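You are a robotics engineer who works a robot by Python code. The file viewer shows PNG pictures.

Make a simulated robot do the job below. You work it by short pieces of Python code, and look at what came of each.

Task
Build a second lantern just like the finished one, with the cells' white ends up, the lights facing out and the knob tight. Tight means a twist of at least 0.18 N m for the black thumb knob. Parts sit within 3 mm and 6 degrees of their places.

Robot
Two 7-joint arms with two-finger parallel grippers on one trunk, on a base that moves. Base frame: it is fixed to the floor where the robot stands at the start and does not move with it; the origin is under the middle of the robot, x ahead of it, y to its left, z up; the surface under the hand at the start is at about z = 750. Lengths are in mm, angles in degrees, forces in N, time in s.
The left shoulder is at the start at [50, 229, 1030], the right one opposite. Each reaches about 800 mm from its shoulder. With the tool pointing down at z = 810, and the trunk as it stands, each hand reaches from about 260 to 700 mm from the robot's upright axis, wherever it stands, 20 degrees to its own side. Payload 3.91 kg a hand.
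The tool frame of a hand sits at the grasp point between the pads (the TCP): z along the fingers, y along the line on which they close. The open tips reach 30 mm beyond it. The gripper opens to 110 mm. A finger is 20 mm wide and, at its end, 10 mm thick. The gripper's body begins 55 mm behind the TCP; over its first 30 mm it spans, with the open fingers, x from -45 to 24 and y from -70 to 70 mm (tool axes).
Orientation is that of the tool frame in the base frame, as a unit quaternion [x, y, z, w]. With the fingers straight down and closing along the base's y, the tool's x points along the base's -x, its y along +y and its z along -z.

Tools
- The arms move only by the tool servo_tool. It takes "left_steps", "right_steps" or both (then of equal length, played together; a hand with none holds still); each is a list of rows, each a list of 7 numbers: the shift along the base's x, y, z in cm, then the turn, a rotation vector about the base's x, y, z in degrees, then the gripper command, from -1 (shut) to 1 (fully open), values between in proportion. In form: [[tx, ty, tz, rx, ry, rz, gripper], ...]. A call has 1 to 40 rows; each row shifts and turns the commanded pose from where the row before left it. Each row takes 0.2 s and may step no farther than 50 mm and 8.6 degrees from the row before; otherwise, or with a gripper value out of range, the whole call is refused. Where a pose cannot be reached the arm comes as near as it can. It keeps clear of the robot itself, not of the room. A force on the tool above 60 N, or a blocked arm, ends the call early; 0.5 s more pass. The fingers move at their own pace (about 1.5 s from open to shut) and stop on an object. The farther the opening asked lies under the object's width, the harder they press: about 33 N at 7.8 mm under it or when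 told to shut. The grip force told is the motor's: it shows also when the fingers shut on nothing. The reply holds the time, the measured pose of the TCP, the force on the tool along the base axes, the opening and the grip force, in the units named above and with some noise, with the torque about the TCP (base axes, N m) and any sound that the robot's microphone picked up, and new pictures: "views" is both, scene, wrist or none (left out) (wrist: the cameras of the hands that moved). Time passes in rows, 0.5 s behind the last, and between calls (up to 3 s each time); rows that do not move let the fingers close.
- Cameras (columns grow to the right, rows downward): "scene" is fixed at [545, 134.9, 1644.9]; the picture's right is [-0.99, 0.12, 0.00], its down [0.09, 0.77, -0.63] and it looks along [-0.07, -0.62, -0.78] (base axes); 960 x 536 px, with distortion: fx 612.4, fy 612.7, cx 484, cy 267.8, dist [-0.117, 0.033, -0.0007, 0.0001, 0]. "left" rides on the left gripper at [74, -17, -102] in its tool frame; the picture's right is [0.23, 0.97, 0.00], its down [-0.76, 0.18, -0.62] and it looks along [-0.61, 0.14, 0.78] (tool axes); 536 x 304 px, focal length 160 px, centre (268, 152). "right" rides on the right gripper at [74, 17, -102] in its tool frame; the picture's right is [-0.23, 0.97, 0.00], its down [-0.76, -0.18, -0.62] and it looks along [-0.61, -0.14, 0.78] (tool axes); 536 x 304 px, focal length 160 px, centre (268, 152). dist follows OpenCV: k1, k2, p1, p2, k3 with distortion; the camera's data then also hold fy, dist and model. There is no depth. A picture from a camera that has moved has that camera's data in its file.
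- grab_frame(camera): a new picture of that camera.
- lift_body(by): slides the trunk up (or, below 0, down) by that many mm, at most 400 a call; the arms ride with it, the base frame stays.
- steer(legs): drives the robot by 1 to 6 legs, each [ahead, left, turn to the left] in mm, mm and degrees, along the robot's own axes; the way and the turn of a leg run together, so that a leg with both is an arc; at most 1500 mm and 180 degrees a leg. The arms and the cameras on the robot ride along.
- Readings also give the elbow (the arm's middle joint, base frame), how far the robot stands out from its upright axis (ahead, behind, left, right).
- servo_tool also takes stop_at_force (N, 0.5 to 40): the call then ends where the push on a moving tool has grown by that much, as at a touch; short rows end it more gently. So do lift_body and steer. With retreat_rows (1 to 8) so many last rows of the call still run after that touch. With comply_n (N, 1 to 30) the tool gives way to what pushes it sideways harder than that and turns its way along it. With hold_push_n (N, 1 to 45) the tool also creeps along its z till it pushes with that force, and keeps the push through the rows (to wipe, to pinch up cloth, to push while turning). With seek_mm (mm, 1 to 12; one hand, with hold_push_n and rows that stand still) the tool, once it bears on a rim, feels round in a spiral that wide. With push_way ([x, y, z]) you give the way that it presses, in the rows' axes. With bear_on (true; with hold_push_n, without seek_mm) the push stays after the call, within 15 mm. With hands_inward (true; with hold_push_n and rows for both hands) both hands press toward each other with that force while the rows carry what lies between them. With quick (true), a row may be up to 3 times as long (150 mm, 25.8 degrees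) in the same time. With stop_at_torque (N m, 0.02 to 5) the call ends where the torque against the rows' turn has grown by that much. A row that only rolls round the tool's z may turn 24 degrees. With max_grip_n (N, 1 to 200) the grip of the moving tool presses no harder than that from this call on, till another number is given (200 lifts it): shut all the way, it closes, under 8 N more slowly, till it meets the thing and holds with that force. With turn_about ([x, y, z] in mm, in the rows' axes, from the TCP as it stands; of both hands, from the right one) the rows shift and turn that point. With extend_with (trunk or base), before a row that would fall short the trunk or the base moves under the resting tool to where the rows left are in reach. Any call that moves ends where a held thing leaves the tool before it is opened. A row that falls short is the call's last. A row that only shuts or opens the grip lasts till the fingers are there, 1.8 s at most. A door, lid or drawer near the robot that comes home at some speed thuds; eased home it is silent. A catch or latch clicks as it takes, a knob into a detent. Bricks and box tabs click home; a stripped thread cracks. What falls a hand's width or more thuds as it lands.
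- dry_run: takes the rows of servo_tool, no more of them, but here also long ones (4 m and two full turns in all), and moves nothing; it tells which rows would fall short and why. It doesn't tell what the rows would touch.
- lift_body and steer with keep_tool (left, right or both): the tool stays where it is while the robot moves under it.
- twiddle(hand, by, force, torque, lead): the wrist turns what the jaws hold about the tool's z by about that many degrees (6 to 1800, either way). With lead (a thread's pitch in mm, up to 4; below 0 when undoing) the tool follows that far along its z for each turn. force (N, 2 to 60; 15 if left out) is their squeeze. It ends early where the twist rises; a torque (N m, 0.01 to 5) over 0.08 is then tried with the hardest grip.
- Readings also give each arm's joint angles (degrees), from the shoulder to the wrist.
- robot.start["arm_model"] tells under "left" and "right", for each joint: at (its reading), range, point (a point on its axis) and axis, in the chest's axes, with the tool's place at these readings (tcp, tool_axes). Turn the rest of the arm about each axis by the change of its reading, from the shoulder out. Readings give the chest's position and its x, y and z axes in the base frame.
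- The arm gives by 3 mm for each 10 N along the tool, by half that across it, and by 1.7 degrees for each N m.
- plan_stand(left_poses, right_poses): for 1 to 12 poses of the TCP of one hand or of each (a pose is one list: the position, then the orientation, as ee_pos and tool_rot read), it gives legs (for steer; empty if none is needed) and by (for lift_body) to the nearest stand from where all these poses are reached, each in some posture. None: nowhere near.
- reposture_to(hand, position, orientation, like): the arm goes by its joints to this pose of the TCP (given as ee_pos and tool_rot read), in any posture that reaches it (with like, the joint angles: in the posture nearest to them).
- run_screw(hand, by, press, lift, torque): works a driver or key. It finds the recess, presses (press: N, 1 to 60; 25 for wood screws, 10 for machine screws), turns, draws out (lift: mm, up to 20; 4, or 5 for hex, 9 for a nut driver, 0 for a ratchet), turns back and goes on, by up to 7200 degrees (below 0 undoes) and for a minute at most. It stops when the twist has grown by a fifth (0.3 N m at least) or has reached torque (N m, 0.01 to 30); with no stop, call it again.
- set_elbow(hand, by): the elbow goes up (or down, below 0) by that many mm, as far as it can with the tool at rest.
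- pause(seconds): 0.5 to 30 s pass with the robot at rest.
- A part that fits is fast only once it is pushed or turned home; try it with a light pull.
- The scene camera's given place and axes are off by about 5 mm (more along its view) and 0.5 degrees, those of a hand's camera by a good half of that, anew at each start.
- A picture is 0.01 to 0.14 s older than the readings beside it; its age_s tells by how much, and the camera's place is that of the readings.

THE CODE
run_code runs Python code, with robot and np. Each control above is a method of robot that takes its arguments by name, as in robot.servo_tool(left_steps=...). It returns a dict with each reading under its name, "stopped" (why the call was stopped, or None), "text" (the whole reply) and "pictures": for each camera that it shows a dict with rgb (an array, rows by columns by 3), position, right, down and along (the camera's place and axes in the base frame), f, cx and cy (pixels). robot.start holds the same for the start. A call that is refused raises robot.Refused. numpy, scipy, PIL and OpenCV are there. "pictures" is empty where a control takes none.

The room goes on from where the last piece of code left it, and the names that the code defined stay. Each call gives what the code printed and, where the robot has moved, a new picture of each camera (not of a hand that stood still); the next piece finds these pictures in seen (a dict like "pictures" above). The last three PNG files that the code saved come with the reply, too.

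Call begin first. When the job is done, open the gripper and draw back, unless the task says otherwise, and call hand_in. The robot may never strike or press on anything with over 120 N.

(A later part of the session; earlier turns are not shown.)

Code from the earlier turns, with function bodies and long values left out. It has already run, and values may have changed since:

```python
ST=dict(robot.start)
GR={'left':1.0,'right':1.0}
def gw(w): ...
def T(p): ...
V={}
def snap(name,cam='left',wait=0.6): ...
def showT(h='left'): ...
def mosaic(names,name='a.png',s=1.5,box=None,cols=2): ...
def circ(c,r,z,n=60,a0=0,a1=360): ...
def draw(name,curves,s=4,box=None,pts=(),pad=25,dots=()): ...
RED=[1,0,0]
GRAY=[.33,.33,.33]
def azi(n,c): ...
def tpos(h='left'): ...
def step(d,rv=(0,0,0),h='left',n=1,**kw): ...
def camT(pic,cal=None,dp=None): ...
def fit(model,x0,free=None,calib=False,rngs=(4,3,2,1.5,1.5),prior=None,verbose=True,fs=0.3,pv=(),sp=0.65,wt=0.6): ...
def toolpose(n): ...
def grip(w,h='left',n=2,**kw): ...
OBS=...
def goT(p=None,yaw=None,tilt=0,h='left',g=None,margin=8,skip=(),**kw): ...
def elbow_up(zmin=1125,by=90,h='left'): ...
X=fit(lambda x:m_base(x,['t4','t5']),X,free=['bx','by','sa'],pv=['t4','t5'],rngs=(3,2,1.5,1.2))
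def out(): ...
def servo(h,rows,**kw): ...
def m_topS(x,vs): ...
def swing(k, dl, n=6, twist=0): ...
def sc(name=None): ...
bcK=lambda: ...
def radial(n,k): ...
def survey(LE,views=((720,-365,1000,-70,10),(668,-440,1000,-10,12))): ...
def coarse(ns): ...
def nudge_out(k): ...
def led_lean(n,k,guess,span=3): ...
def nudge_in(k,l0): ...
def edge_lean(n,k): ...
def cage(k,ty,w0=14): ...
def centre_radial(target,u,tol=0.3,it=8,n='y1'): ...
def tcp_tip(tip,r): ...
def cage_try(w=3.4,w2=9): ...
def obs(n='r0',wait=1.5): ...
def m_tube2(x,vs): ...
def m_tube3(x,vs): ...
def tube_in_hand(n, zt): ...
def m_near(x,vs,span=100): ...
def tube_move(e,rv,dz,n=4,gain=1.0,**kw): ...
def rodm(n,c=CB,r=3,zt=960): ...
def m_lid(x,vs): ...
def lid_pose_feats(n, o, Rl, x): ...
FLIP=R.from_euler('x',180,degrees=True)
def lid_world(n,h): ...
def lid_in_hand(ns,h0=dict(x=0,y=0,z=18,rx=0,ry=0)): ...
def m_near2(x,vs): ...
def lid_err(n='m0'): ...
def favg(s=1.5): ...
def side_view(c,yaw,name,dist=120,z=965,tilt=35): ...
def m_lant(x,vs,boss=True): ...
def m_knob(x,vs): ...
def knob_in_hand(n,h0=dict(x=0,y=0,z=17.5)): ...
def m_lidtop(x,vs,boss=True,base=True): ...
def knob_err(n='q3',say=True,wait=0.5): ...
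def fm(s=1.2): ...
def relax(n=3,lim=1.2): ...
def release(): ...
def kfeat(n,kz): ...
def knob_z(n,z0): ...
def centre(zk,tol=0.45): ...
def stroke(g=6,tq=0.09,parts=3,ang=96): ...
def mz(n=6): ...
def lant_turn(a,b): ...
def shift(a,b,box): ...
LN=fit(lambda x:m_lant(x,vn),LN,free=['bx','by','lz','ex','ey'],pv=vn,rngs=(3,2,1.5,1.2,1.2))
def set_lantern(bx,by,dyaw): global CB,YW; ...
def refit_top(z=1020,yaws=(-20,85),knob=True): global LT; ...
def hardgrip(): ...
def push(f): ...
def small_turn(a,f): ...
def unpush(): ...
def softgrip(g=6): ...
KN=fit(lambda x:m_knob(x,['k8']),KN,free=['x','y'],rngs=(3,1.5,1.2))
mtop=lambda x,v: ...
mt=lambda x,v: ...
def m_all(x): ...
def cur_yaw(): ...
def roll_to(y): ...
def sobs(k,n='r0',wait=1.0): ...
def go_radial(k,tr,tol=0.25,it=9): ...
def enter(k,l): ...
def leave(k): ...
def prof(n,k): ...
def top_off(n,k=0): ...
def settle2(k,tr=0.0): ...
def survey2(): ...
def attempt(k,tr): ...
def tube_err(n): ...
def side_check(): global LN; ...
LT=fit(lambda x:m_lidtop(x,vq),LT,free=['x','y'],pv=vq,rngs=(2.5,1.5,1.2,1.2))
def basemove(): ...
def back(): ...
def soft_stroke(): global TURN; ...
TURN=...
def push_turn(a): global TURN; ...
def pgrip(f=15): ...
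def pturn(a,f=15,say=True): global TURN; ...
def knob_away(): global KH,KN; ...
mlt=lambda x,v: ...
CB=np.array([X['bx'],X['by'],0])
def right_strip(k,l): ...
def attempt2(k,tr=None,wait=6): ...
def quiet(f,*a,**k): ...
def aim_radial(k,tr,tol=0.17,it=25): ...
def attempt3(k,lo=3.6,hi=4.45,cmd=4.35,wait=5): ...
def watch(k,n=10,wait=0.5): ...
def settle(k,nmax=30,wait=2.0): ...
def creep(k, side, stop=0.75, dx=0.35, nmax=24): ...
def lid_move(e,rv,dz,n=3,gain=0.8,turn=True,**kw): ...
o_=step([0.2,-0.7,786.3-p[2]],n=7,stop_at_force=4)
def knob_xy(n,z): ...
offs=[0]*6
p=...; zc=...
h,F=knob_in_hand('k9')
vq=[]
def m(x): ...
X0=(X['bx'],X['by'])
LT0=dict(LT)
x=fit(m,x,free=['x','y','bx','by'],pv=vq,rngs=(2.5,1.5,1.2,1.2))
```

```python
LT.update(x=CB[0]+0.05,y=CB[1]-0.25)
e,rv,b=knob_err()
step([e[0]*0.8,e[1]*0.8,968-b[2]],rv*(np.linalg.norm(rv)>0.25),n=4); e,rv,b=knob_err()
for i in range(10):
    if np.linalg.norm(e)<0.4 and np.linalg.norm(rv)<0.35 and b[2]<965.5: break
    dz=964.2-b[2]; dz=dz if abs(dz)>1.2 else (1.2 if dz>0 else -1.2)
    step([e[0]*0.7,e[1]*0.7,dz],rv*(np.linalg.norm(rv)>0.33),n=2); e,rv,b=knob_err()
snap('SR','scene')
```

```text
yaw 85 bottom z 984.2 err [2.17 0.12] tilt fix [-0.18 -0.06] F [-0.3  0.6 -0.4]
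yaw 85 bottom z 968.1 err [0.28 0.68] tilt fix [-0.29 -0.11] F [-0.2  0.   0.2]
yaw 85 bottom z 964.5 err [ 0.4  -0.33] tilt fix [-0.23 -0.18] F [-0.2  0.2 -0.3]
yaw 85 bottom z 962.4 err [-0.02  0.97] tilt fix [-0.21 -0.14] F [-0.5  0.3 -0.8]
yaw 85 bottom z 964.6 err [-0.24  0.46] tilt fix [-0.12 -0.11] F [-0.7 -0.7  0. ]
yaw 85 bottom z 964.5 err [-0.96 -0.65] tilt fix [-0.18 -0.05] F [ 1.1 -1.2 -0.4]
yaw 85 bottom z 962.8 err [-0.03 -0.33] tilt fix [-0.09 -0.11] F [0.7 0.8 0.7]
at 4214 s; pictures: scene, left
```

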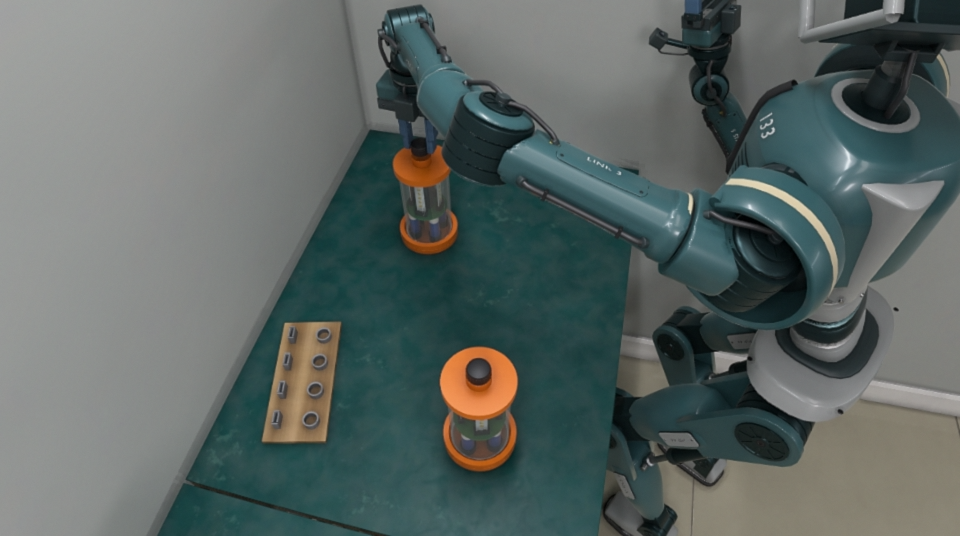

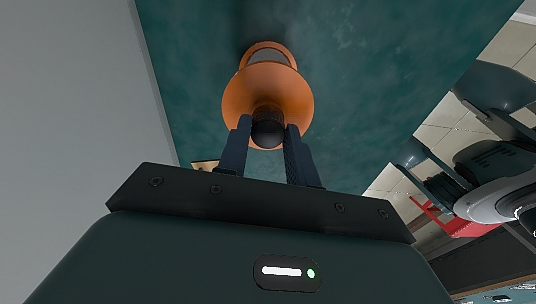

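```python
step([e[0]*0.6,e[1]*0.6,-4.3],n=6); e,rv,b=knob_err(); F,M=fm(1.0); print(F,M,basemove())
```

```text
yaw 85 bottom z 957.9 err [0.03 0.08] tilt fix [-0.02 -0.13] F [-1.8 -1.4 -0.2]
[-0.5 -0.8 -0.6] [-0.03 -0.   -0.02] ring [0.03 0.01] turn -0.1 strips [-0.03  0.12]
at 4217 s; pictures: scene, left
```

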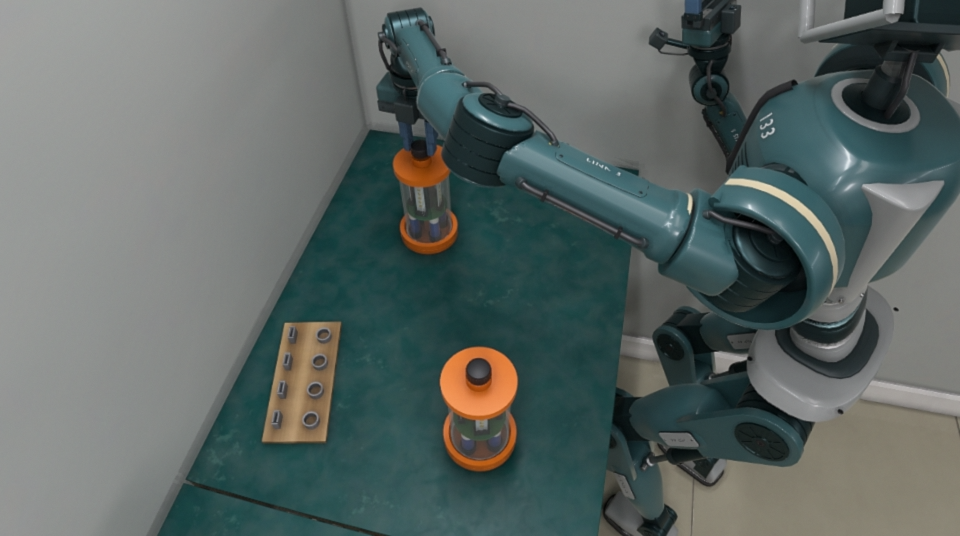

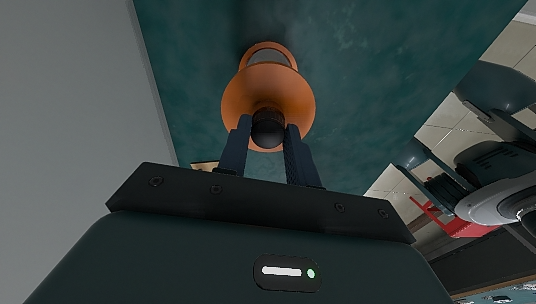

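```python
servo('left',[[0,0,0,0,0,0,-1]]*4,max_grip_n=20); servo('left',[[0,0,0,0,0,0,-1]]*4,max_grip_n=200); print(fm(0.8))
step([-0.1,-0.15,-7.2],n=14); e,rv,b=knob_err(); F,M=fm(1.0); print(F,M,basemove())
print(knob_z('q3',955.2)); h,_=knob_in_hand('q3')
```

```text
(array([-2. , -0.8, -0.3]), array([-0.03,  0.08,  0.05]))
yaw 85 bottom z 955.9 err [0.01 0.28] tilt fix [-0.2   0.07] F [-3.8  0.5  9.3]
[-3.9  0.5  8.1] [ 0.09 -0.01  0.  ] ring [0.06 0.03] turn -0.2 strips [-0.09 -0.03]
954.3610444163963
n 38 mad 0.31 x=-0.04(0.39) y=-0.36(0.28) z=17.92(0.62)
at 4224 s; pictures: scene
```

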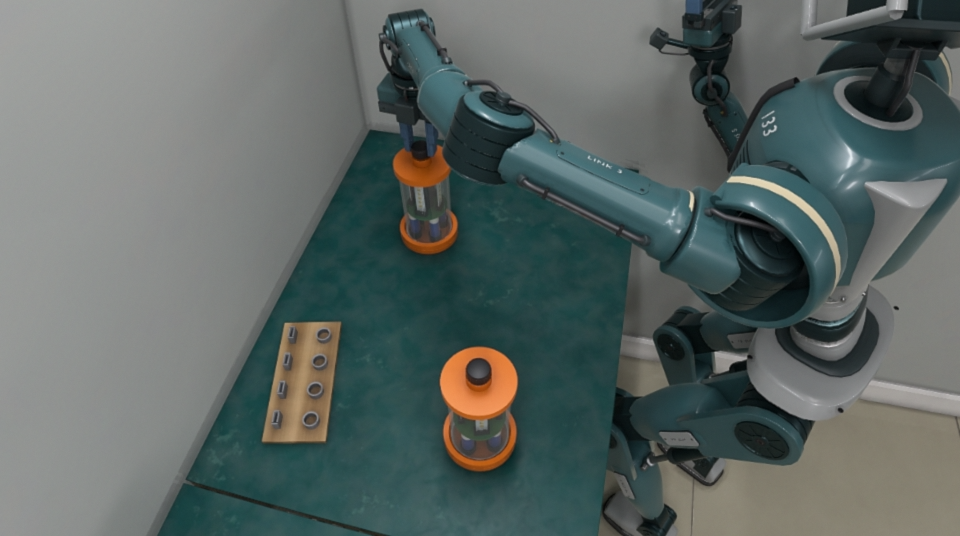

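```python
step([-0.45,0.05,-4.5],n=10); F,M=fm(1.0); print(F,M,basemove())
def pturn(a,f=17,say=True,g=0.1):
    global TURN
    F=T(ST['left_mean force']); dz=-np.clip((f-F[2])*0.22,-0.5,1.2)-a/360; Fl=F[:2]*(np.hypot(*F[:2])>1.2)
    o_=step([*np.clip(Fl*g,-0.55,0.55),dz],[0,0,-a],n=max(4,int(abs(a)/3))); TURN+=a; m0=ST['left_moment'][2]
    e,rv,b=knob_err(say=False); F=T(ST['left_mean force'])
    if say: print(TURN,'Mz',m0,'F',np.round(F,1),'e',np.round(e,1),'z %.1f'%b[2],basemove(),o_['stopped'] or '')
    return m0,b[2],F
TURN=0
for i in range(4):
    m0,z_,F=pturn(24)
    if abs(m0)>0.15 or np.hypot(*F[:2])>7: break
```

```text
[-2.5 -0.8 14.8] [ 0.04  0.12 -0.01] ring [ 0.04 -0.01] turn -0.2 strips [-0.06 -0.  ]
24 Mz 0.02 F [-5.3  1.3 14. ] e [0.2 0.2] z 955.7 ring [0.04 0.03] turn -0.4 strips [-0.11  0.05] 
48 Mz 0.04 F [-2.8  0.6 15.6] e [0.2 0.1] z 955.5 ring [0.03 0.01] turn -0.4 strips [-0.11  0.06] 
72 Mz 0.04 F [-2.4  2.4 14.3] e [0.2 0. ] z 955.2 ring [ 0.01 -0.  ] turn -0.4 strips [-0.11  0.07] 
96 Mz 0.05 F [-3.7  3.1 17.5] e [ 0.2 -0. ] z 954.9 ring [-0.01 -0.  ] turn -0.2 strips [-0.09  0.09]
at 4237 s; pictures: scene, left
```

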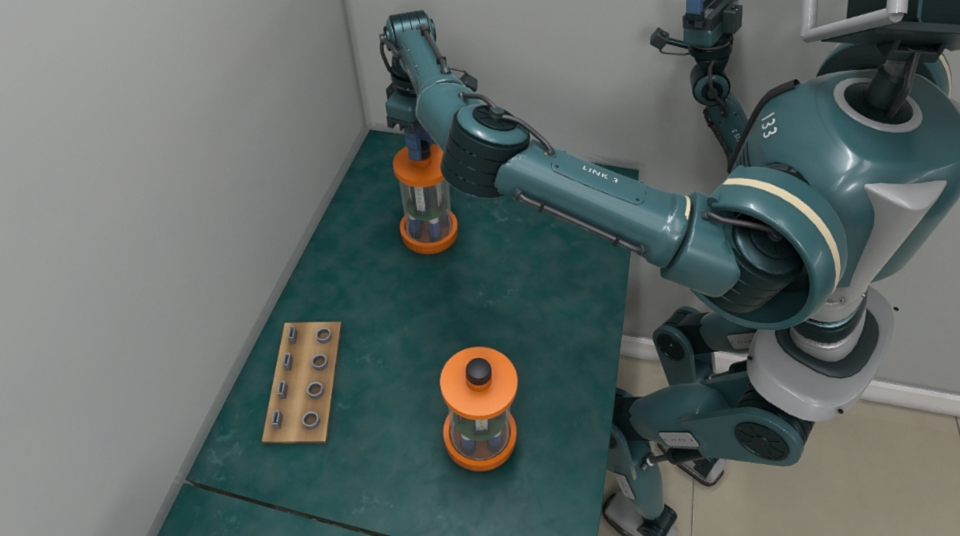

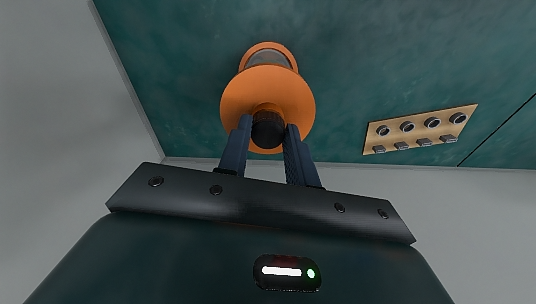

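```python
for i in range(8):
    m0,z_,F=pturn(24,g=0.15)
    if abs(m0)>0.15 or np.hypot(*F[:2])>7.5: break
showT(); print(knob_z('q3',954.0))
```

```text
120 Mz 0.02 F [-2.5  4.  15.9] e [ 0.2 -0.1] z 954.6 ring [-0.03 -0.01] turn -0.1 strips [-0.07  0.1 ] 
144 Mz 0.02 F [ 1.3  0.2 15.6] e [ 0.1 -0.1] z 954.2 ring [-0.09 -0.04] turn -0.0 strips [0.02 0.18] 
168 Mz 0.04 F [ 2.5 -0.6 14.3] e [-0.6  1.5] z 954.3 ring [-0.06 -0.05] turn 0.0 strips [-0.02  0.06] 
192 Mz 0.06 F [ 2.1  0.4 15.8] e [-0.   0.1] z 954.0 ring [-0.03 -0.05] turn -0.2 strips [-0.02  0.19] 
216 Mz 0.03 F [ 1.9  0.2 17.4] e [-0.3 -0.3] z 953.8 ring [-0.04 -0.04] turn -0.1 strips [-0.01  0.19] 
240 Mz 0.04 F [ 1.4  0.3 15.8] e [-0.3 -0.2] z 953.6 ring [-0.03 -0.05] turn -0.2 strips [-0.01  0.17] 
264 Mz 0.07 F [ 1.9 -0.5 13.7] e [-0.4 -0. ] z 953.4 ring [-0.02 -0.05] turn -0.2 strips [-0.    0.12] 
288 Mz 0.04 F [ 2.3  0.6 19.3] e [-0.3  0. ] z 953.3 ring [-0.02 -0.05] turn -0.2 strips [0.03 0.16] 
left T [ 750.05 -450.2   987.  ] yaw 157.4 tilt -0.8 roll 0.3 F [ 1.6   0.56 19.4 ] M [ 0.05 -0.02  0.04] w 30.4 gf 31.0 el [ 586. -196. 1184.] q [  99.   26. -101.   59.  100.  -88. -142.] 
953.4611614442674
at 4256 s; pictures: scene, left
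```

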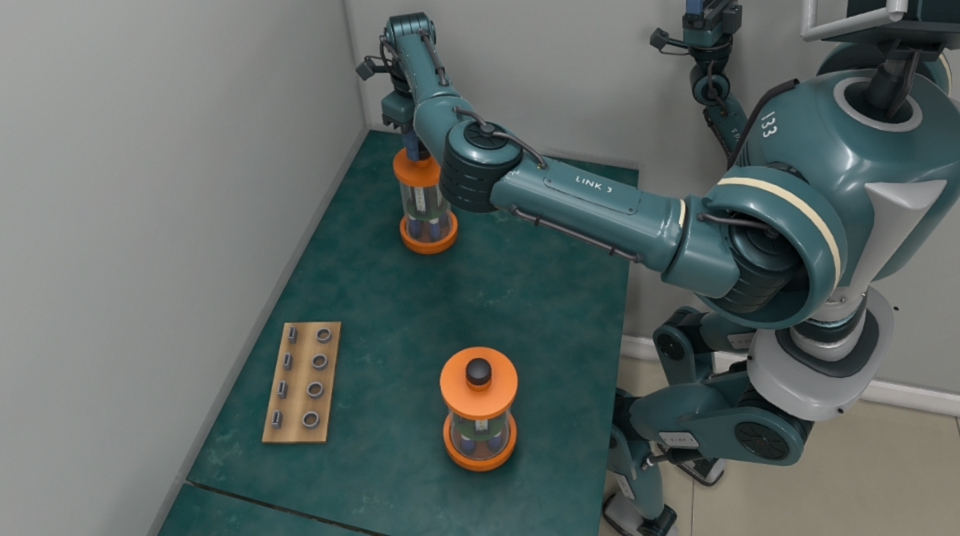

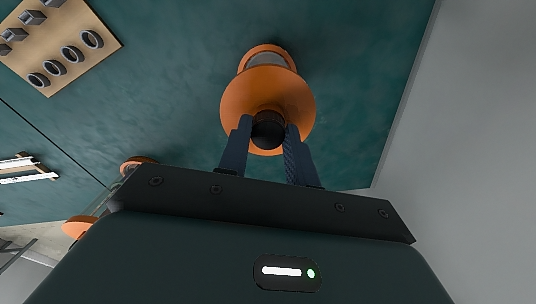

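```python
def prelease(keep=7.0,say=True):
    F,M=fm(0.8); Fl=F[:2]*(np.hypot(*F[:2])>1.0)
    if F[2]>keep+2:
        step([*np.clip(Fl*0.15,-0.5,0.5),(F[2]-keep)*0.5],n=10); F,M=fm(0.8)
    log=[F]
    for i in range(5):
        if np.hypot(*F[:2])<2.3: break
        step([*np.clip(F[:2]*0.17,-0.6,0.6),1.2 if F[2]>keep else -1.2],n=3); F,M=fm(0.8); log.append(F)
    for g in (16,12,9,7,5,3.5,2,1):
        servo('left',[[0,0,0,0,0,0,-1]]*4,max_grip_n=g); log.append(np.round(T(ST['left_mean force']),1))
    GR['left']=gw(42); servo('left',[[0,0,0,0,0,0,GR['left']]]*8)
    if say: print('  release',' '.join(str(l) for l in log))
prelease(); e,rv,b=knob_err(); print(basemove())
KZ=[954.4]; KZ.append(knob_z('q3',953.5)); print(KZ)
```

```text
release [ 2.3 -3.3  5.6] [ 2.3 -0.7  8.3] [-0.4 -1.1  6.2] [-0.5 -0.5  6.4] [-0.6  0.2  6.5] [-1.2  0.7  6.3] [-0.6  0.3  6.7] [-0.6  0.4  6.8] [-0.8 -0.1  5.7] [-0.7 -0.2  4.7] [-0.3 -0.7  4.6]
yaw 157 bottom z 949.1 err [-0.27 -0.  ] tilt fix [-0.18  0.02] F [-0.1  0.3  0.9]
ring [ 0.01 -0.03] turn -0.2 strips [0.   0.15]
[954.4, np.float64(953.4554152990579)]
at 4273 s; pictures: scene, left
```

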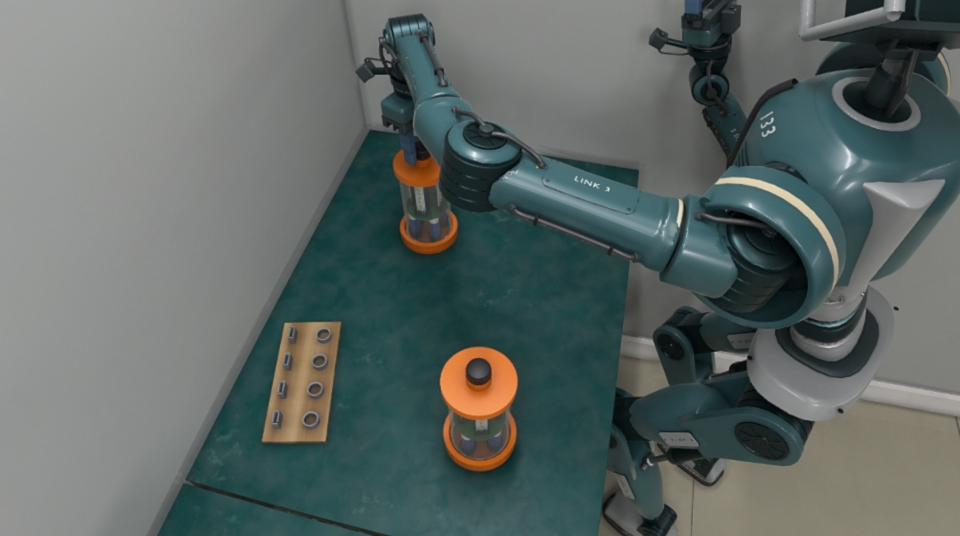

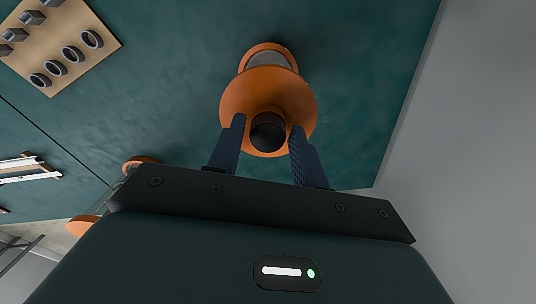

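```python
step([0,0,20],n=3); step([0,0,32],n=4); step([0,0,0],[0,0,-45-cur_yaw()],n=14); print(cur_yaw())
OBS['boss']=(CB[0],CB[1],17,972)
quiet(side_check); print(LN['lz'])
```

```text
-44.965585357409665
921.4610436260748
at 4285 s; pictures: scene, left, v134.png
```

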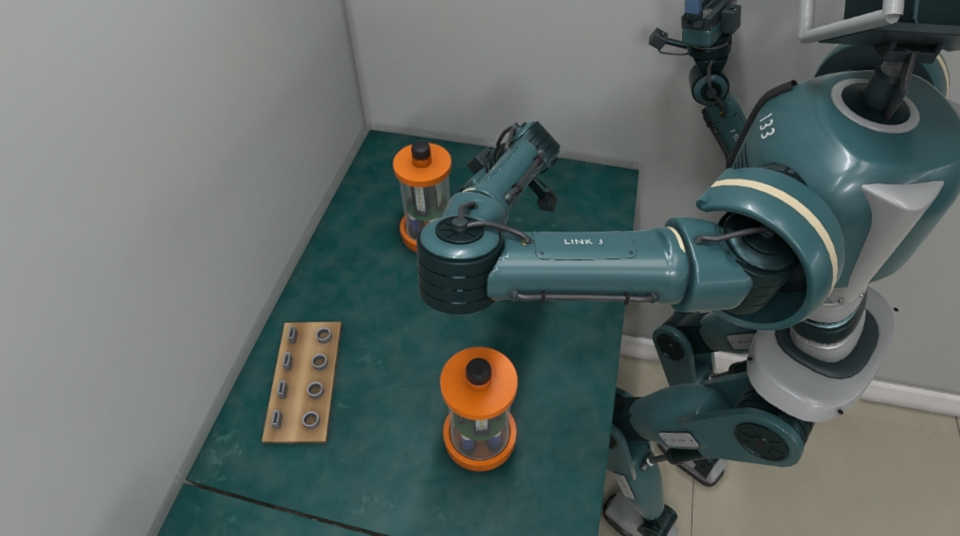

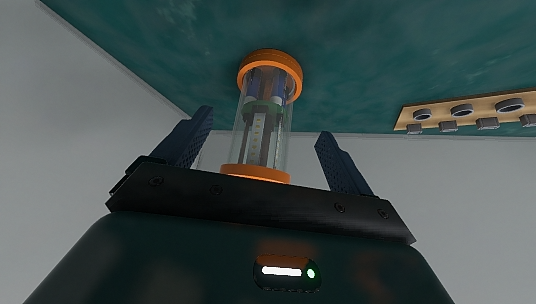

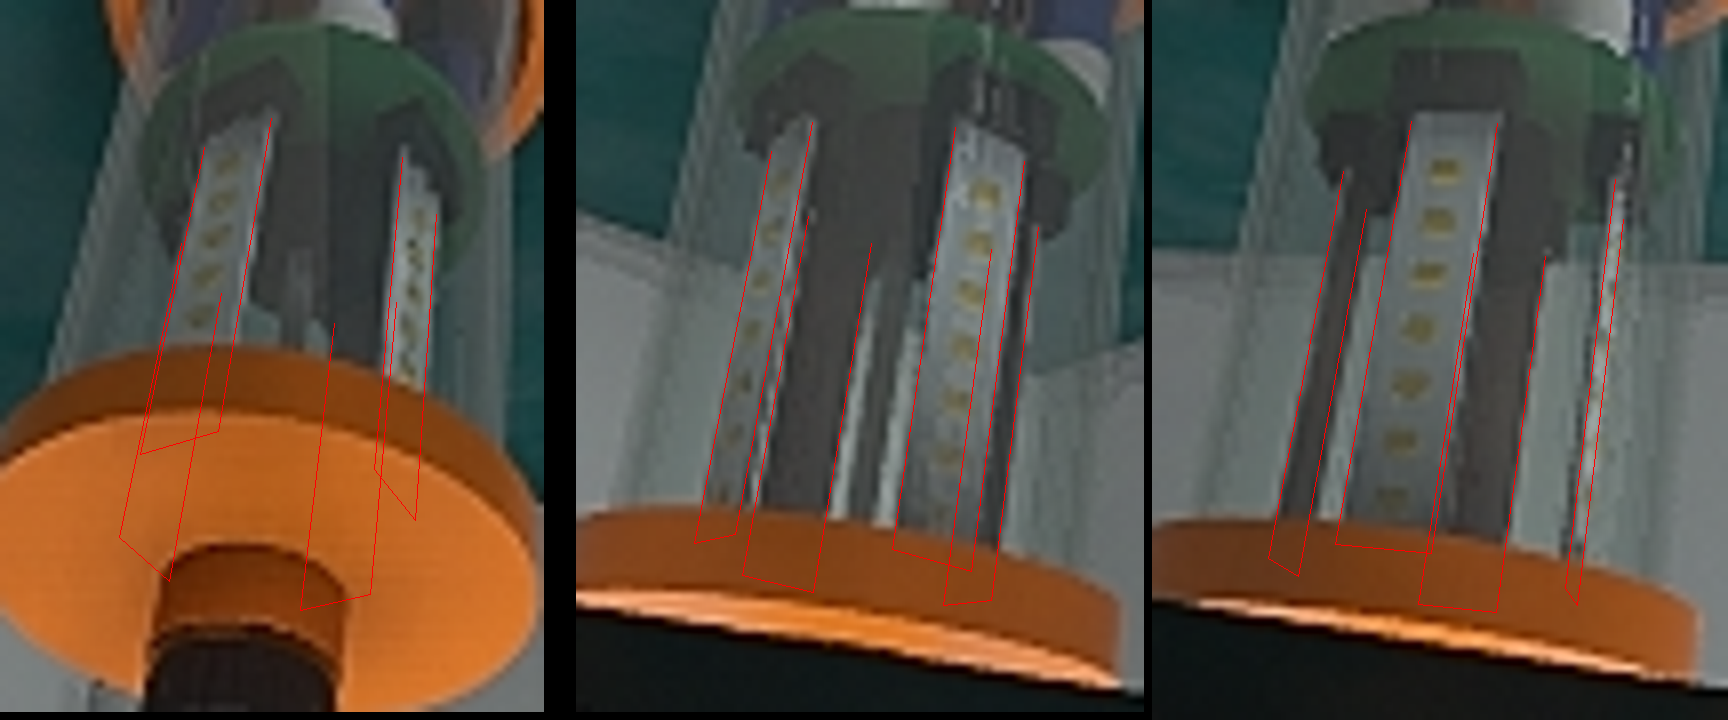

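```python
def centre2(zk,tol=0.33,off=(0.15,0.1),it=16):
    off=np.array(off); e,rv,b=knob_err(say=False); e=e-off
    for i in range(it):
        if np.linalg.norm(e)<tol and -0.7<b[2]-zk<1.3 and np.linalg.norm(rv)<0.5: break
        dz=zk+0.3-b[2]; dz=dz if abs(dz)>1.2 else (1.2 if dz>0 else -1.2)
        step([e[0]*0.7,e[1]*0.7,dz],rv*(np.linalg.norm(rv)>0.4),n=2); e,rv,b=knob_err(say=False); e=e-off
    print('  centred',np.round(e,2),'z %.1f'%b[2],'tilt',np.round(rv[:2],2),'in',i); return e
def pgrip2(f=17):
    GR['left']=gw(36); servo('left',[[0,0,0,0,0,0,GR['left']]]*3,max_grip_n=3); GR['left']=-1.0; servo('left',[[0,0,0,0,0,0,-1]]*10,max_grip_n=3); F1,_=fm(0.8)
    for g in (6,12): servo('left',[[0,0,0,0,0,0,-1]]*4,max_grip_n=g)
    F2,_=fm(0.6)
    servo('left',[[0,0,0,0,0,0,-1]]*4,max_grip_n=20); servo('left',[[0,0,0,0,0,0,-1]]*4,max_grip_n=200); F3,_=fm(0.6)
    step([*np.clip(F3[:2]*0.12,-0.4,0.4),-f*0.5],n=14); F4,_=fm(0.8); print('  grip',F1,F2,F3,'pushed',F4,basemove())
def over_knob():
    goT([690,-400,1030],-45,10,g=gw(60),say=False); goT([CB[0],CB[1],1022],20,0,g=gw(44),skip=('rod',),say=False); goT([CB[0],CB[1],1018],85,0,g=gw(44),skip=('rod','boss'),say=False); elbow_up(1195,40)
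    e,rv,b=knob_err(say=False); step([e[0],e[1],975-b[2]],rv*(np.linalg.norm(rv)>0.25),n=3)
    e,rv,b=knob_err(); assert np.linalg.norm(e)<2.5
    step([e[0]*0.8,e[1]*0.8,KZ[-1]+2.5-b[2]],rv*(np.linalg.norm(rv)>0.3),n=5)
over_knob(); e=centre2(KZ[-1]+2.2); showT()
if np.linalg.norm(e)<0.4: pgrip2()
```

```text
(clear 25 boss)
yaw 85 bottom z 975.0 err [-0.88 -1.12] tilt fix [-0.1   0.09] F [-0.8 -0.8  0.3]
  centred [ 0.3  -0.06] z 956.8 tilt [-0.03  0.04] in 0
left T [ 750.11 -451.87  990.7 ] yaw 84.9 tilt 0.1 roll 0.1 F [-0.    0.32 -0.3 ] M [-0.03 -0.01  0.02] w 44.3 gf 0.0 el [ 583. -202. 1198.] q [ 103.   25. -109.   58.  107.  -85.  145.] 
  grip [ 0.   0.1 -0.2] [ 0.3 -0.2  0.1] [-0.1 -0.  -0.3] pushed [ 1.2 -0.1 14.6] ring [ 0.02 -0.02] turn 0.1 strips [-0.01  0.01]
at 4310 s; pictures: scene, left
```

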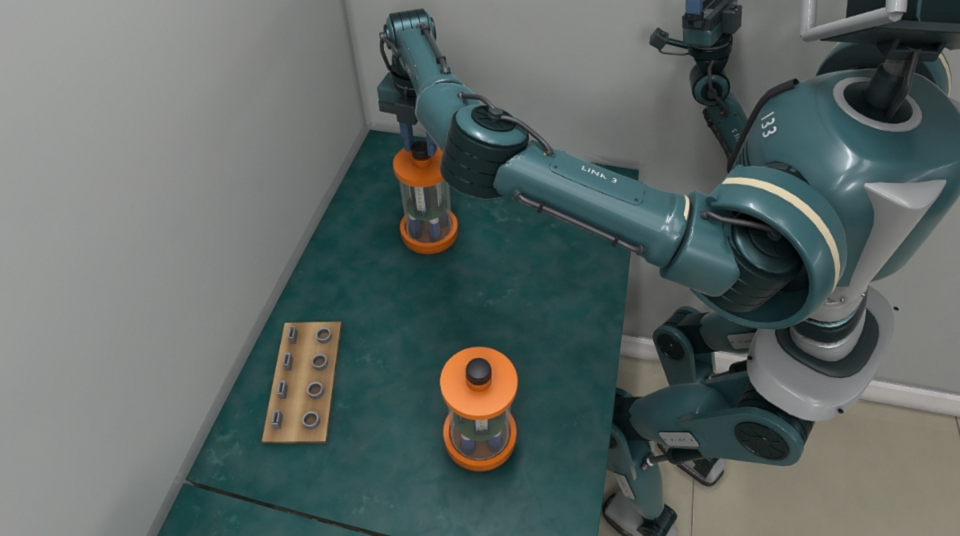

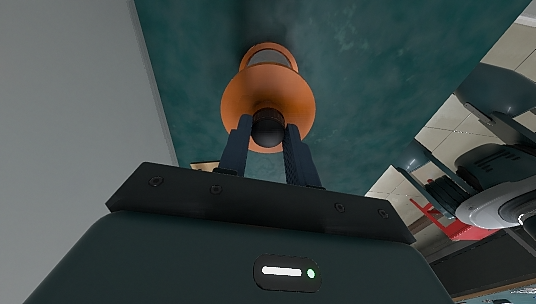

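```python
def stroke(n=12,a=24):
    for i in range(n):
        m0,z_,F=pturn(a,g=0.14)
        if abs(m0)>0.12 or np.hypot(*F[:2])>7.5: return False
    return True
ok=stroke(); print(ok)
if ok:
    prelease(); e,rv,b=knob_err(); KZ.append(knob_z('q3',KZ[-1]-0.8)); print(np.round(KZ,2),basemove())
```

```text
312 Mz 0.0 F [ 0.3  2.  16.4] e [0.1 0.2] z 956.6 ring [0.06 0.01] turn -0.3 strips [-0.03  0.14] 
336 Mz 0.02 F [ 0.7  4.  16.4] e [0.1 0.1] z 956.1 ring [ 0.03 -0.02] turn -0.1 strips [0.03 0.12] 
360 Mz 0.04 F [ 1.   0.5 15.5] e [0.1 0. ] z 955.8 ring [ 0.03 -0.02] turn -0.1 strips [0.   0.16] 
384 Mz 0.02 F [ 0.4  2.5 14.2] e [ 0.1 -0.1] z 955.6 ring [ 0.08 -0.02] turn -0.1 strips [-0.05  0.14] 
408 Mz 0.07 F [ 0.   2.8 14.7] e [ 0.1 -0.2] z 955.5 ring [ 0.08 -0.02] turn -0.0 strips [-0.04  0.14] 
432 Mz 0.01 F [ 1.5  3.7 14.8] e [-0.1 -0.2] z 955.2 ring [ 0.07 -0.06] turn -0.1 strips [0.04 0.13] 
456 Mz 0.01 F [ 1.9  2.6 17.4] e [-0.6  1.5] z 955.1 ring [ 0.09 -0.05] turn -0.2 strips [-0.    0.11] 
480 Mz 0.03 F [ 2.5  2.4 16.3] e [-0.1  1.5] z 955.3 ring [ 0.14 -0.05] turn -0.3 strips [-0.04  0.07] 
504 Mz 0.05 F [ 4.3 -1.7 15.9] e [-0.6 -0.3] z 954.8 ring [ 0.13 -0.07] turn -0.1 strips [-0.02  0.03] 
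528 Mz 0.07 F [ 1.6  0.8 17.4] e [-0.6 -0.3] z 954.5 ring [ 0.13 -0.06] turn -0.2 strips [0.   0.11] 
552 Mz 0.05 F [ 1.6  0.2 16.1] e [-0.7 -0. ] z 954.1 ring [ 0.12 -0.08] turn -0.2 strips [0.01 0.13] 
576 Mz 0.04 F [ 2.   2.2 16.3] e [-0.7  0.1] z 954.2 ring [ 0.13 -0.06] turn -0.1 strips [0.04 0.08] 
True
  release [ 1.4 -0.6 10. ] [ 1.4 -0.8  9.8] [ 1.2 -0.9 10. ] [ 1.9 -0.7 10.2] [ 1.1 -1.4  9.2] [ 1.3 -0.9  8.5] [ 1.1 -0.9  6. ] [ 0.5 -0.9  4.8] [ 1.3 -1.2  4. ]
yaw 157 bottom z 948.5 err [-0.47 -1.61] tilt fix [-0.14  0.05] F [-0.6  0.6  0.4]
[954.4  953.46 952.04] ring [ 0.18 -0.08] turn -0.4 strips [0.01 0.14]
at 4352 s; pictures: scene, left
```

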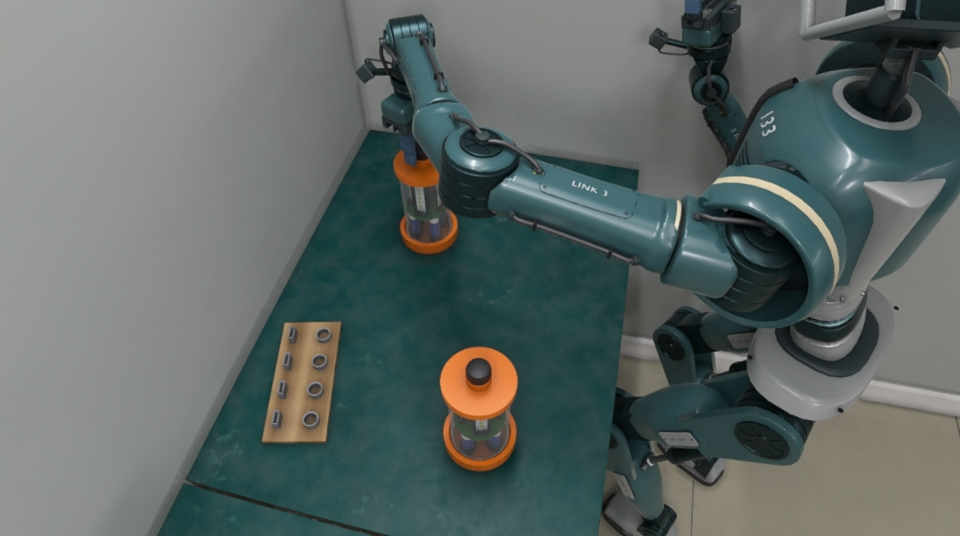

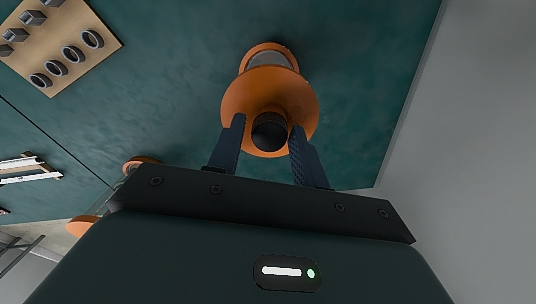

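```python
def off_and_check():
    step([0,0,20],n=3); step([0,0,34],n=4); step([0,0,0],[0,0,-45-cur_yaw()],n=max(3,int(abs(-45-cur_yaw())/12)+1))
    quiet(side_check); print('lid z',LN['lz'])
off_and_check()
```

```text
lid z 921.465846535706
at 4365 s; pictures: scene, left, v135.png
```

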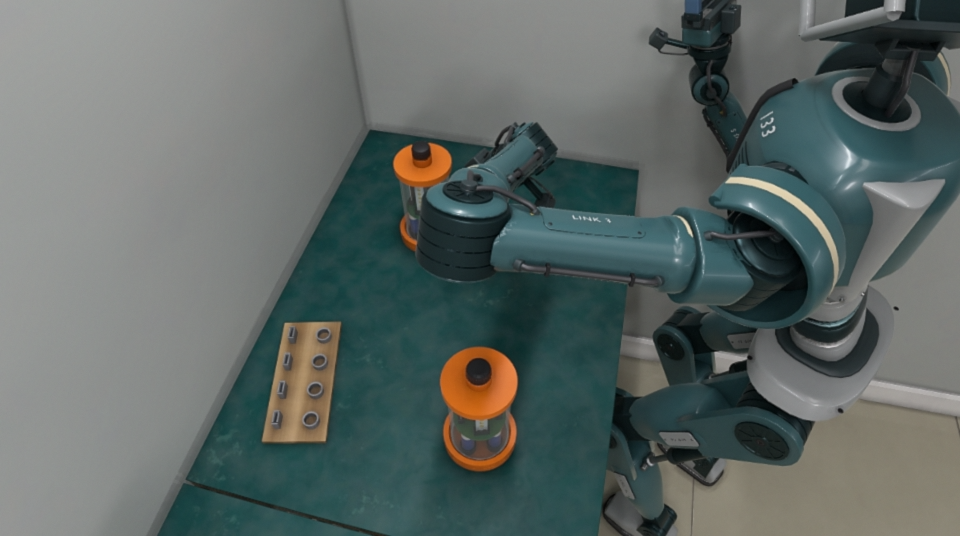

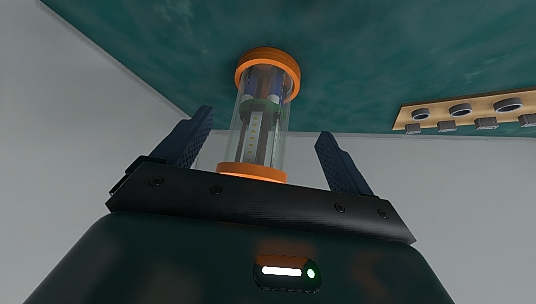

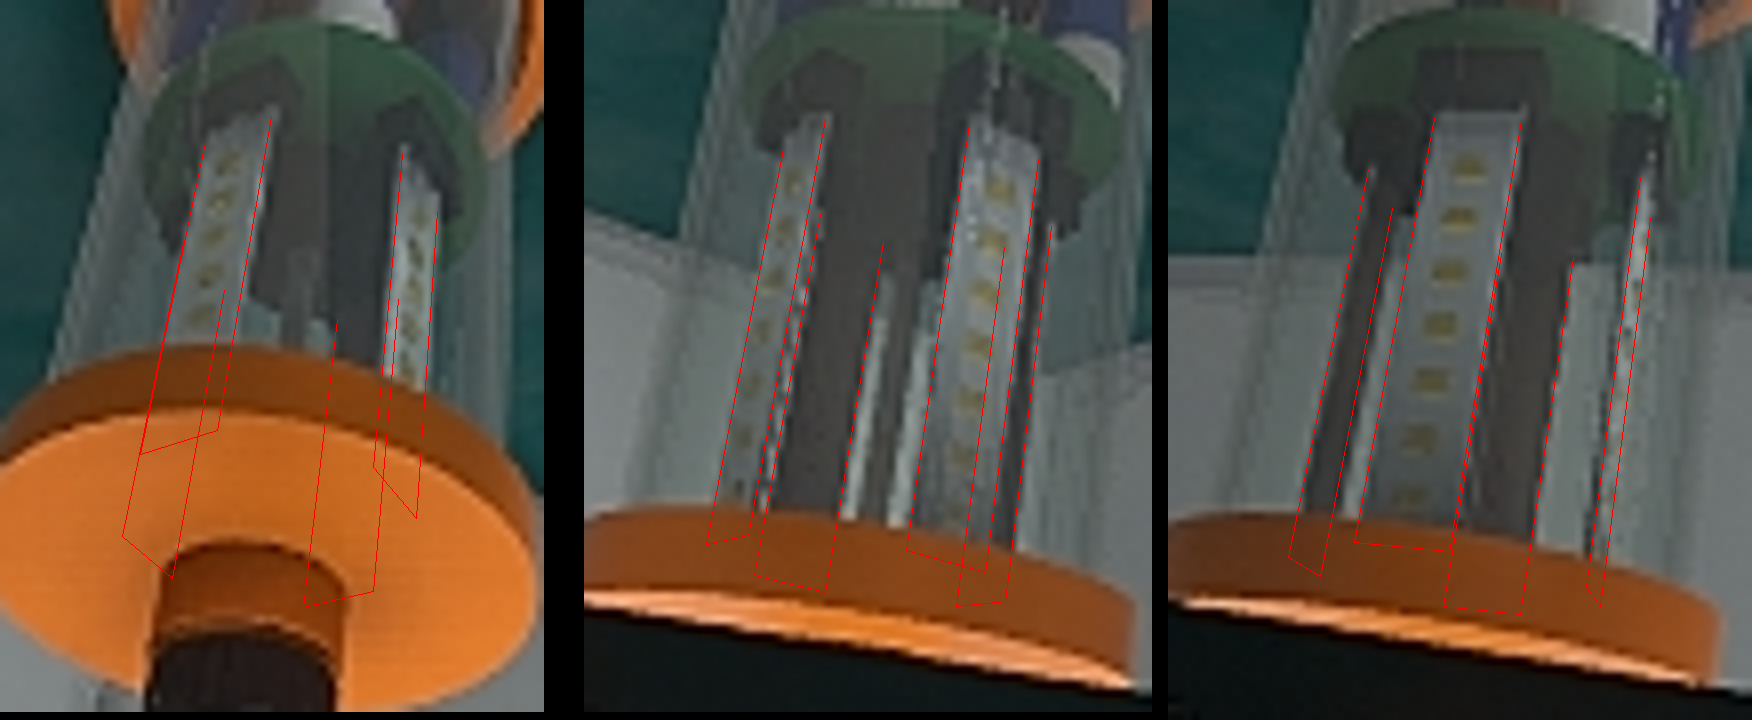

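```python
KZ[-1]=952.7
over_knob(); e=centre2(KZ[-1]+2.8,off=(0.35,0.05)); print('knob z',knob_z('q3',KZ[-1]))
assert np.linalg.norm(e)<0.4
pgrip2()
F=T(ST['left_mean force']); assert np.hypot(*F[:2])<6
ok=stroke(); print(ok)
if ok:
    prelease(); e,rv,b=knob_err(); KZ.append(KZ[-1]-0.8); print(np.round(KZ,2),knob_z('q3',KZ[-1]),basemove())
```

```text
(clear 25 boss)
yaw 85 bottom z 974.2 err [-0.47  0.75] tilt fix [ 0.19 -0.19] F [ 0.1 -0.8  0.1]
  centred [ 0.32 -0.02] z 956.0 tilt [ 0.16 -0.23] in 11
knob z 952.6959592134325
  grip [2.1 0.  0.2] [3.2 0.5 0.6] [2.9 0.2 0.7] pushed [ 1.2  1.6 15.4] ring [ 0.24 -0.04] turn -0.2 strips [0.07 0.14]
600 Mz 0.0 F [ 1.7  0.2 14.7] e [-0.3  0.3] z 955.6 ring [ 0.24 -0.04] turn -0.1 strips [0.07 0.14] 
624 Mz 0.06 F [ 2.  -0.1 15.2] e [-0.3  0.2] z 955.1 ring [ 0.22 -0.05] turn 0.1 strips [0.09 0.09] 
648 Mz 0.02 F [ 0.1  1.8 16. ] e [-0.2  0.1] z 954.7 ring [ 0.3  -0.05] turn -0.2 strips [0.02 0.08] 
672 Mz 0.03 F [-0.3  3.8 15.7] e [-0.2 -0.1] z 954.3 ring [ 0.24 -0.07] turn 0.0 strips [0.08 0.08] 
696 Mz 0.04 F [ 0.5  2.6 15.2] e [-0.3 -0.2] z 953.9 ring [ 0.26 -0.06] turn 0.0 strips [0.05 0.02] 
720 Mz -0.01 F [ 0.8  2.5 15.7] e [-0.5 -0.3] z 953.7 ring [ 0.25 -0.06] turn 0.0 strips [0.07 0.1 ] 
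744 Mz 0.02 F [ 2.9  2.5 15.1] e [-0.6 -0.4] z 953.4 ring [ 0.27 -0.07] turn 0.1 strips [0.07 0.06] 
768 Mz 0.05 F [-0.5  1.9 16.8] e [-0.5  1.2] z 953.5 ring [ 0.34 -0.06] turn -0.2 strips [-0.    0.07] 
792 Mz 0.0 F [ 1.2  2.1 15.5] e [-0.9 -0.2] z 952.8 ring [ 0.3  -0.07] turn -0.1 strips [0.05 0.07] 
816 Mz 0.04 F [ 4.1  0.5 17.9] e [-1. -0.] z 952.4 ring [ 0.31 -0.09] turn -0.0 strips [0.1 0.1] 
840 Mz 0.05 F [ 1.3  1.5 15.4] e [-1.   0.1] z 952.2 ring [ 0.33 -0.08] turn -0.0 strips [0.08 0.1 ] 
864 Mz 0.0 F [-0.3  0.  16. ] e [-0.9  0.1] z 952.0 ring [ 0.33 -0.11] turn 0.1 strips [0.05 0.  ] 
True
  release [ 2.3 -1.   8.3] [ 0.2 -1.1  6.4] [ 0.3 -1.1  6.9] [ 0.4 -1.1  6.7] [ 0.6 -1.3  7.2] [ 0.5 -0.9  6.7] [ 0.2 -1.1  7. ] [ 0.3 -1.3  5.9] [ 0.7 -1.2  4.8] [ 0.5 -1.2  4.4]
yaw 157 bottom z 949.9 err [-0.53  0.05] tilt fix [0.34 0.24] F [-0.8  0.1  0.6]
[954.4  953.46 952.7  951.9 ] 951.0516660573754 ring [ 0.34 -0.09] turn -0.1 strips [0.04 0.01]
at 4448 s; pictures: scene, left
```

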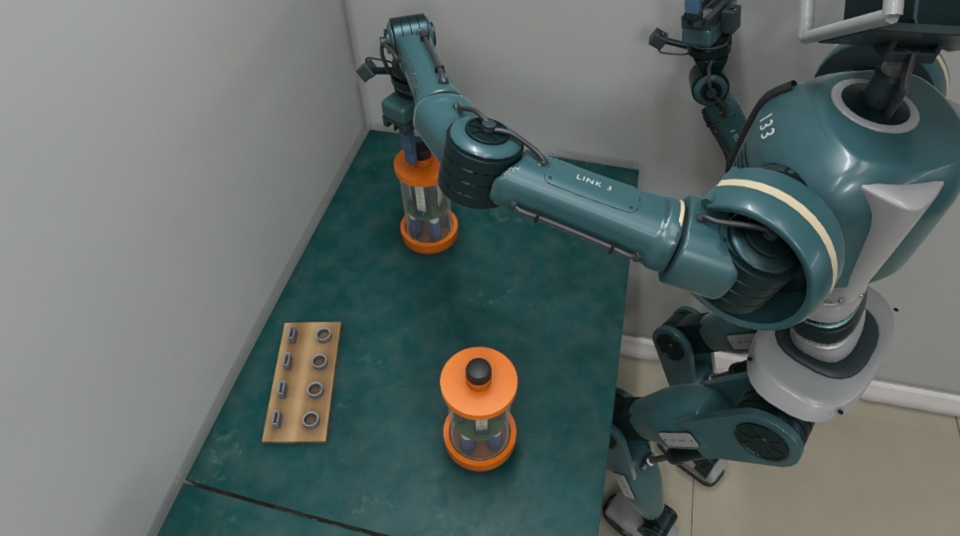

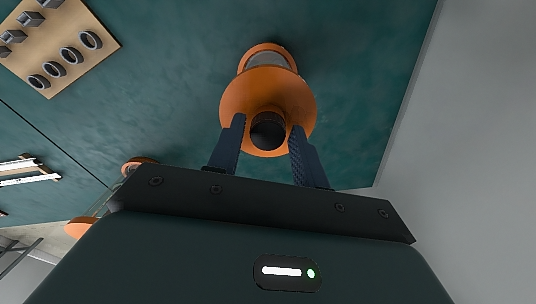

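```python
off_and_check()
```

```text
lid z 921.3961865183862
at 4460 s; pictures: scene, left, v136.png
```

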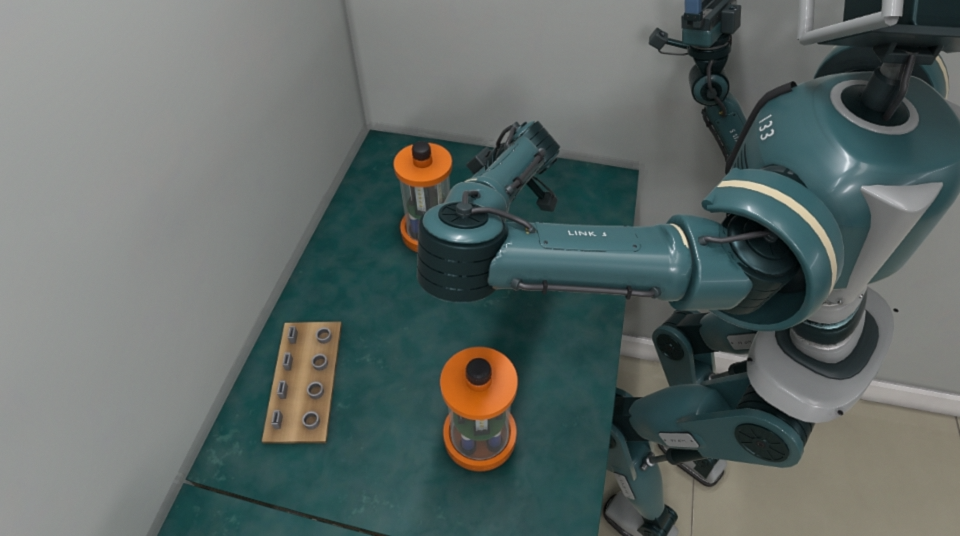

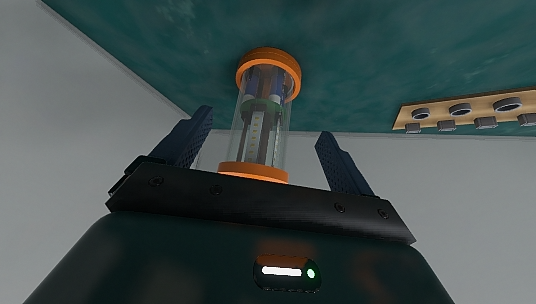

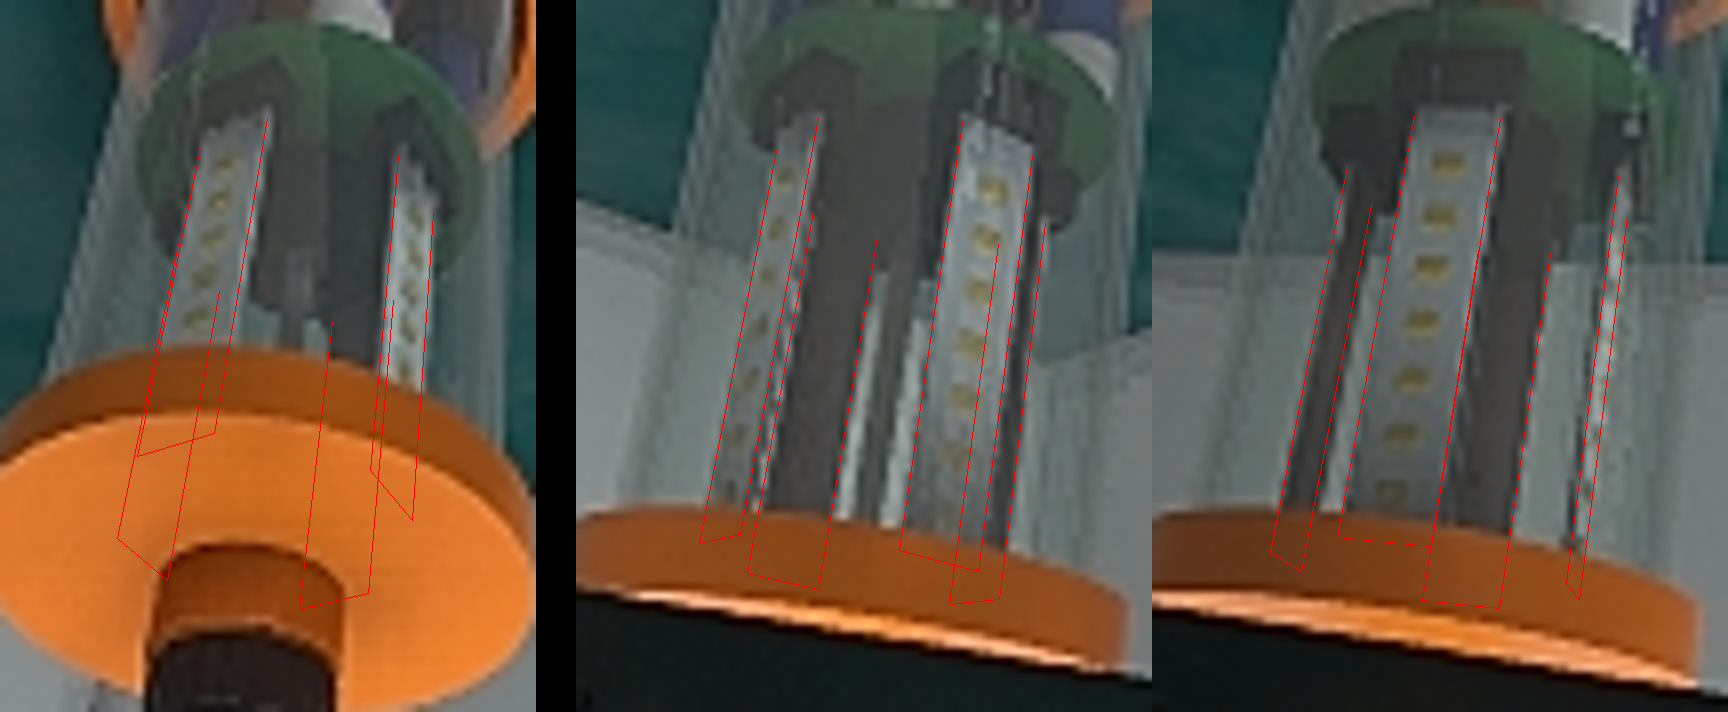

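```python
over_knob(); e=centre2(KZ[-1]+2.8,off=(-0.12,0.15)); print('knob z',knob_z('q3',KZ[-1]))
e,rv,b=knob_err()
def knob_rel(n='q3',kz=None):
    a=azi(n,CB); kz=KZ[-1] if kz is None else kz
    def m(k):
        c=(k['x'],k['y'])
        return [([n],circ(c,KN['rt'],k['z']+KN['h'],24,a+110,a+250),circ(c,KN['rt']+2,k['z']+KN['h'],24,a+110,a+250),RED,1,10,False),
                ([n],circ(c,15.6,k['z'],24,a-80,a+80),circ(c,18,k['z'],24,a-80,a+80),RED,1,6,False)]
    k=fit(m,dict(x=CB[0],y=CB[1],z=kz),free=['x','y'],rngs=(2,1.2,1.2)); return k,m(k)
k_,F_=knob_rel(); print('knob minus CB',k_['x']-CB[0],k_['y']-CB[1],'hand minus CB',-e)
h,F2=knob_xy('q3',b[2]+33.3-KZ[-1]-16.2); print(h)
mosaic([draw('q3',[f[1] for f in F_],12,pad=8),draw('q3',[f[1] for f in F2],12,pad=8)],out(),cols=2)
```

```text
(clear 26 boss)
yaw 85 bottom z 975.7 err [ 0.65 -0.9 ] tilt fix [-0.35  0.16] F [ 0.7 -1.3  0.1]
  centred [ 0.22 -0.16] z 955.6 tilt [-0.28  0.11] in 12
knob z 951.6694432915939
yaw 85 bottom z 955.6 err [0.17 0.02] tilt fix [-0.29  0.11] F [ 0.1  0.1 -0.3]
n 37 mad 0.15 x=748.95(0.21) y=-451.90(0.17)
knob minus CB 0.5092250326754311 -0.012098132585038002 hand minus CB [-0.17 -0.02]
{'x': np.float64(-0.37419614481936453), 'y': np.float64(-0.5457435762282695), 'z': np.float64(20.76530921291526)}
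at 4485 s; pictures: scene, left, v137.png
```

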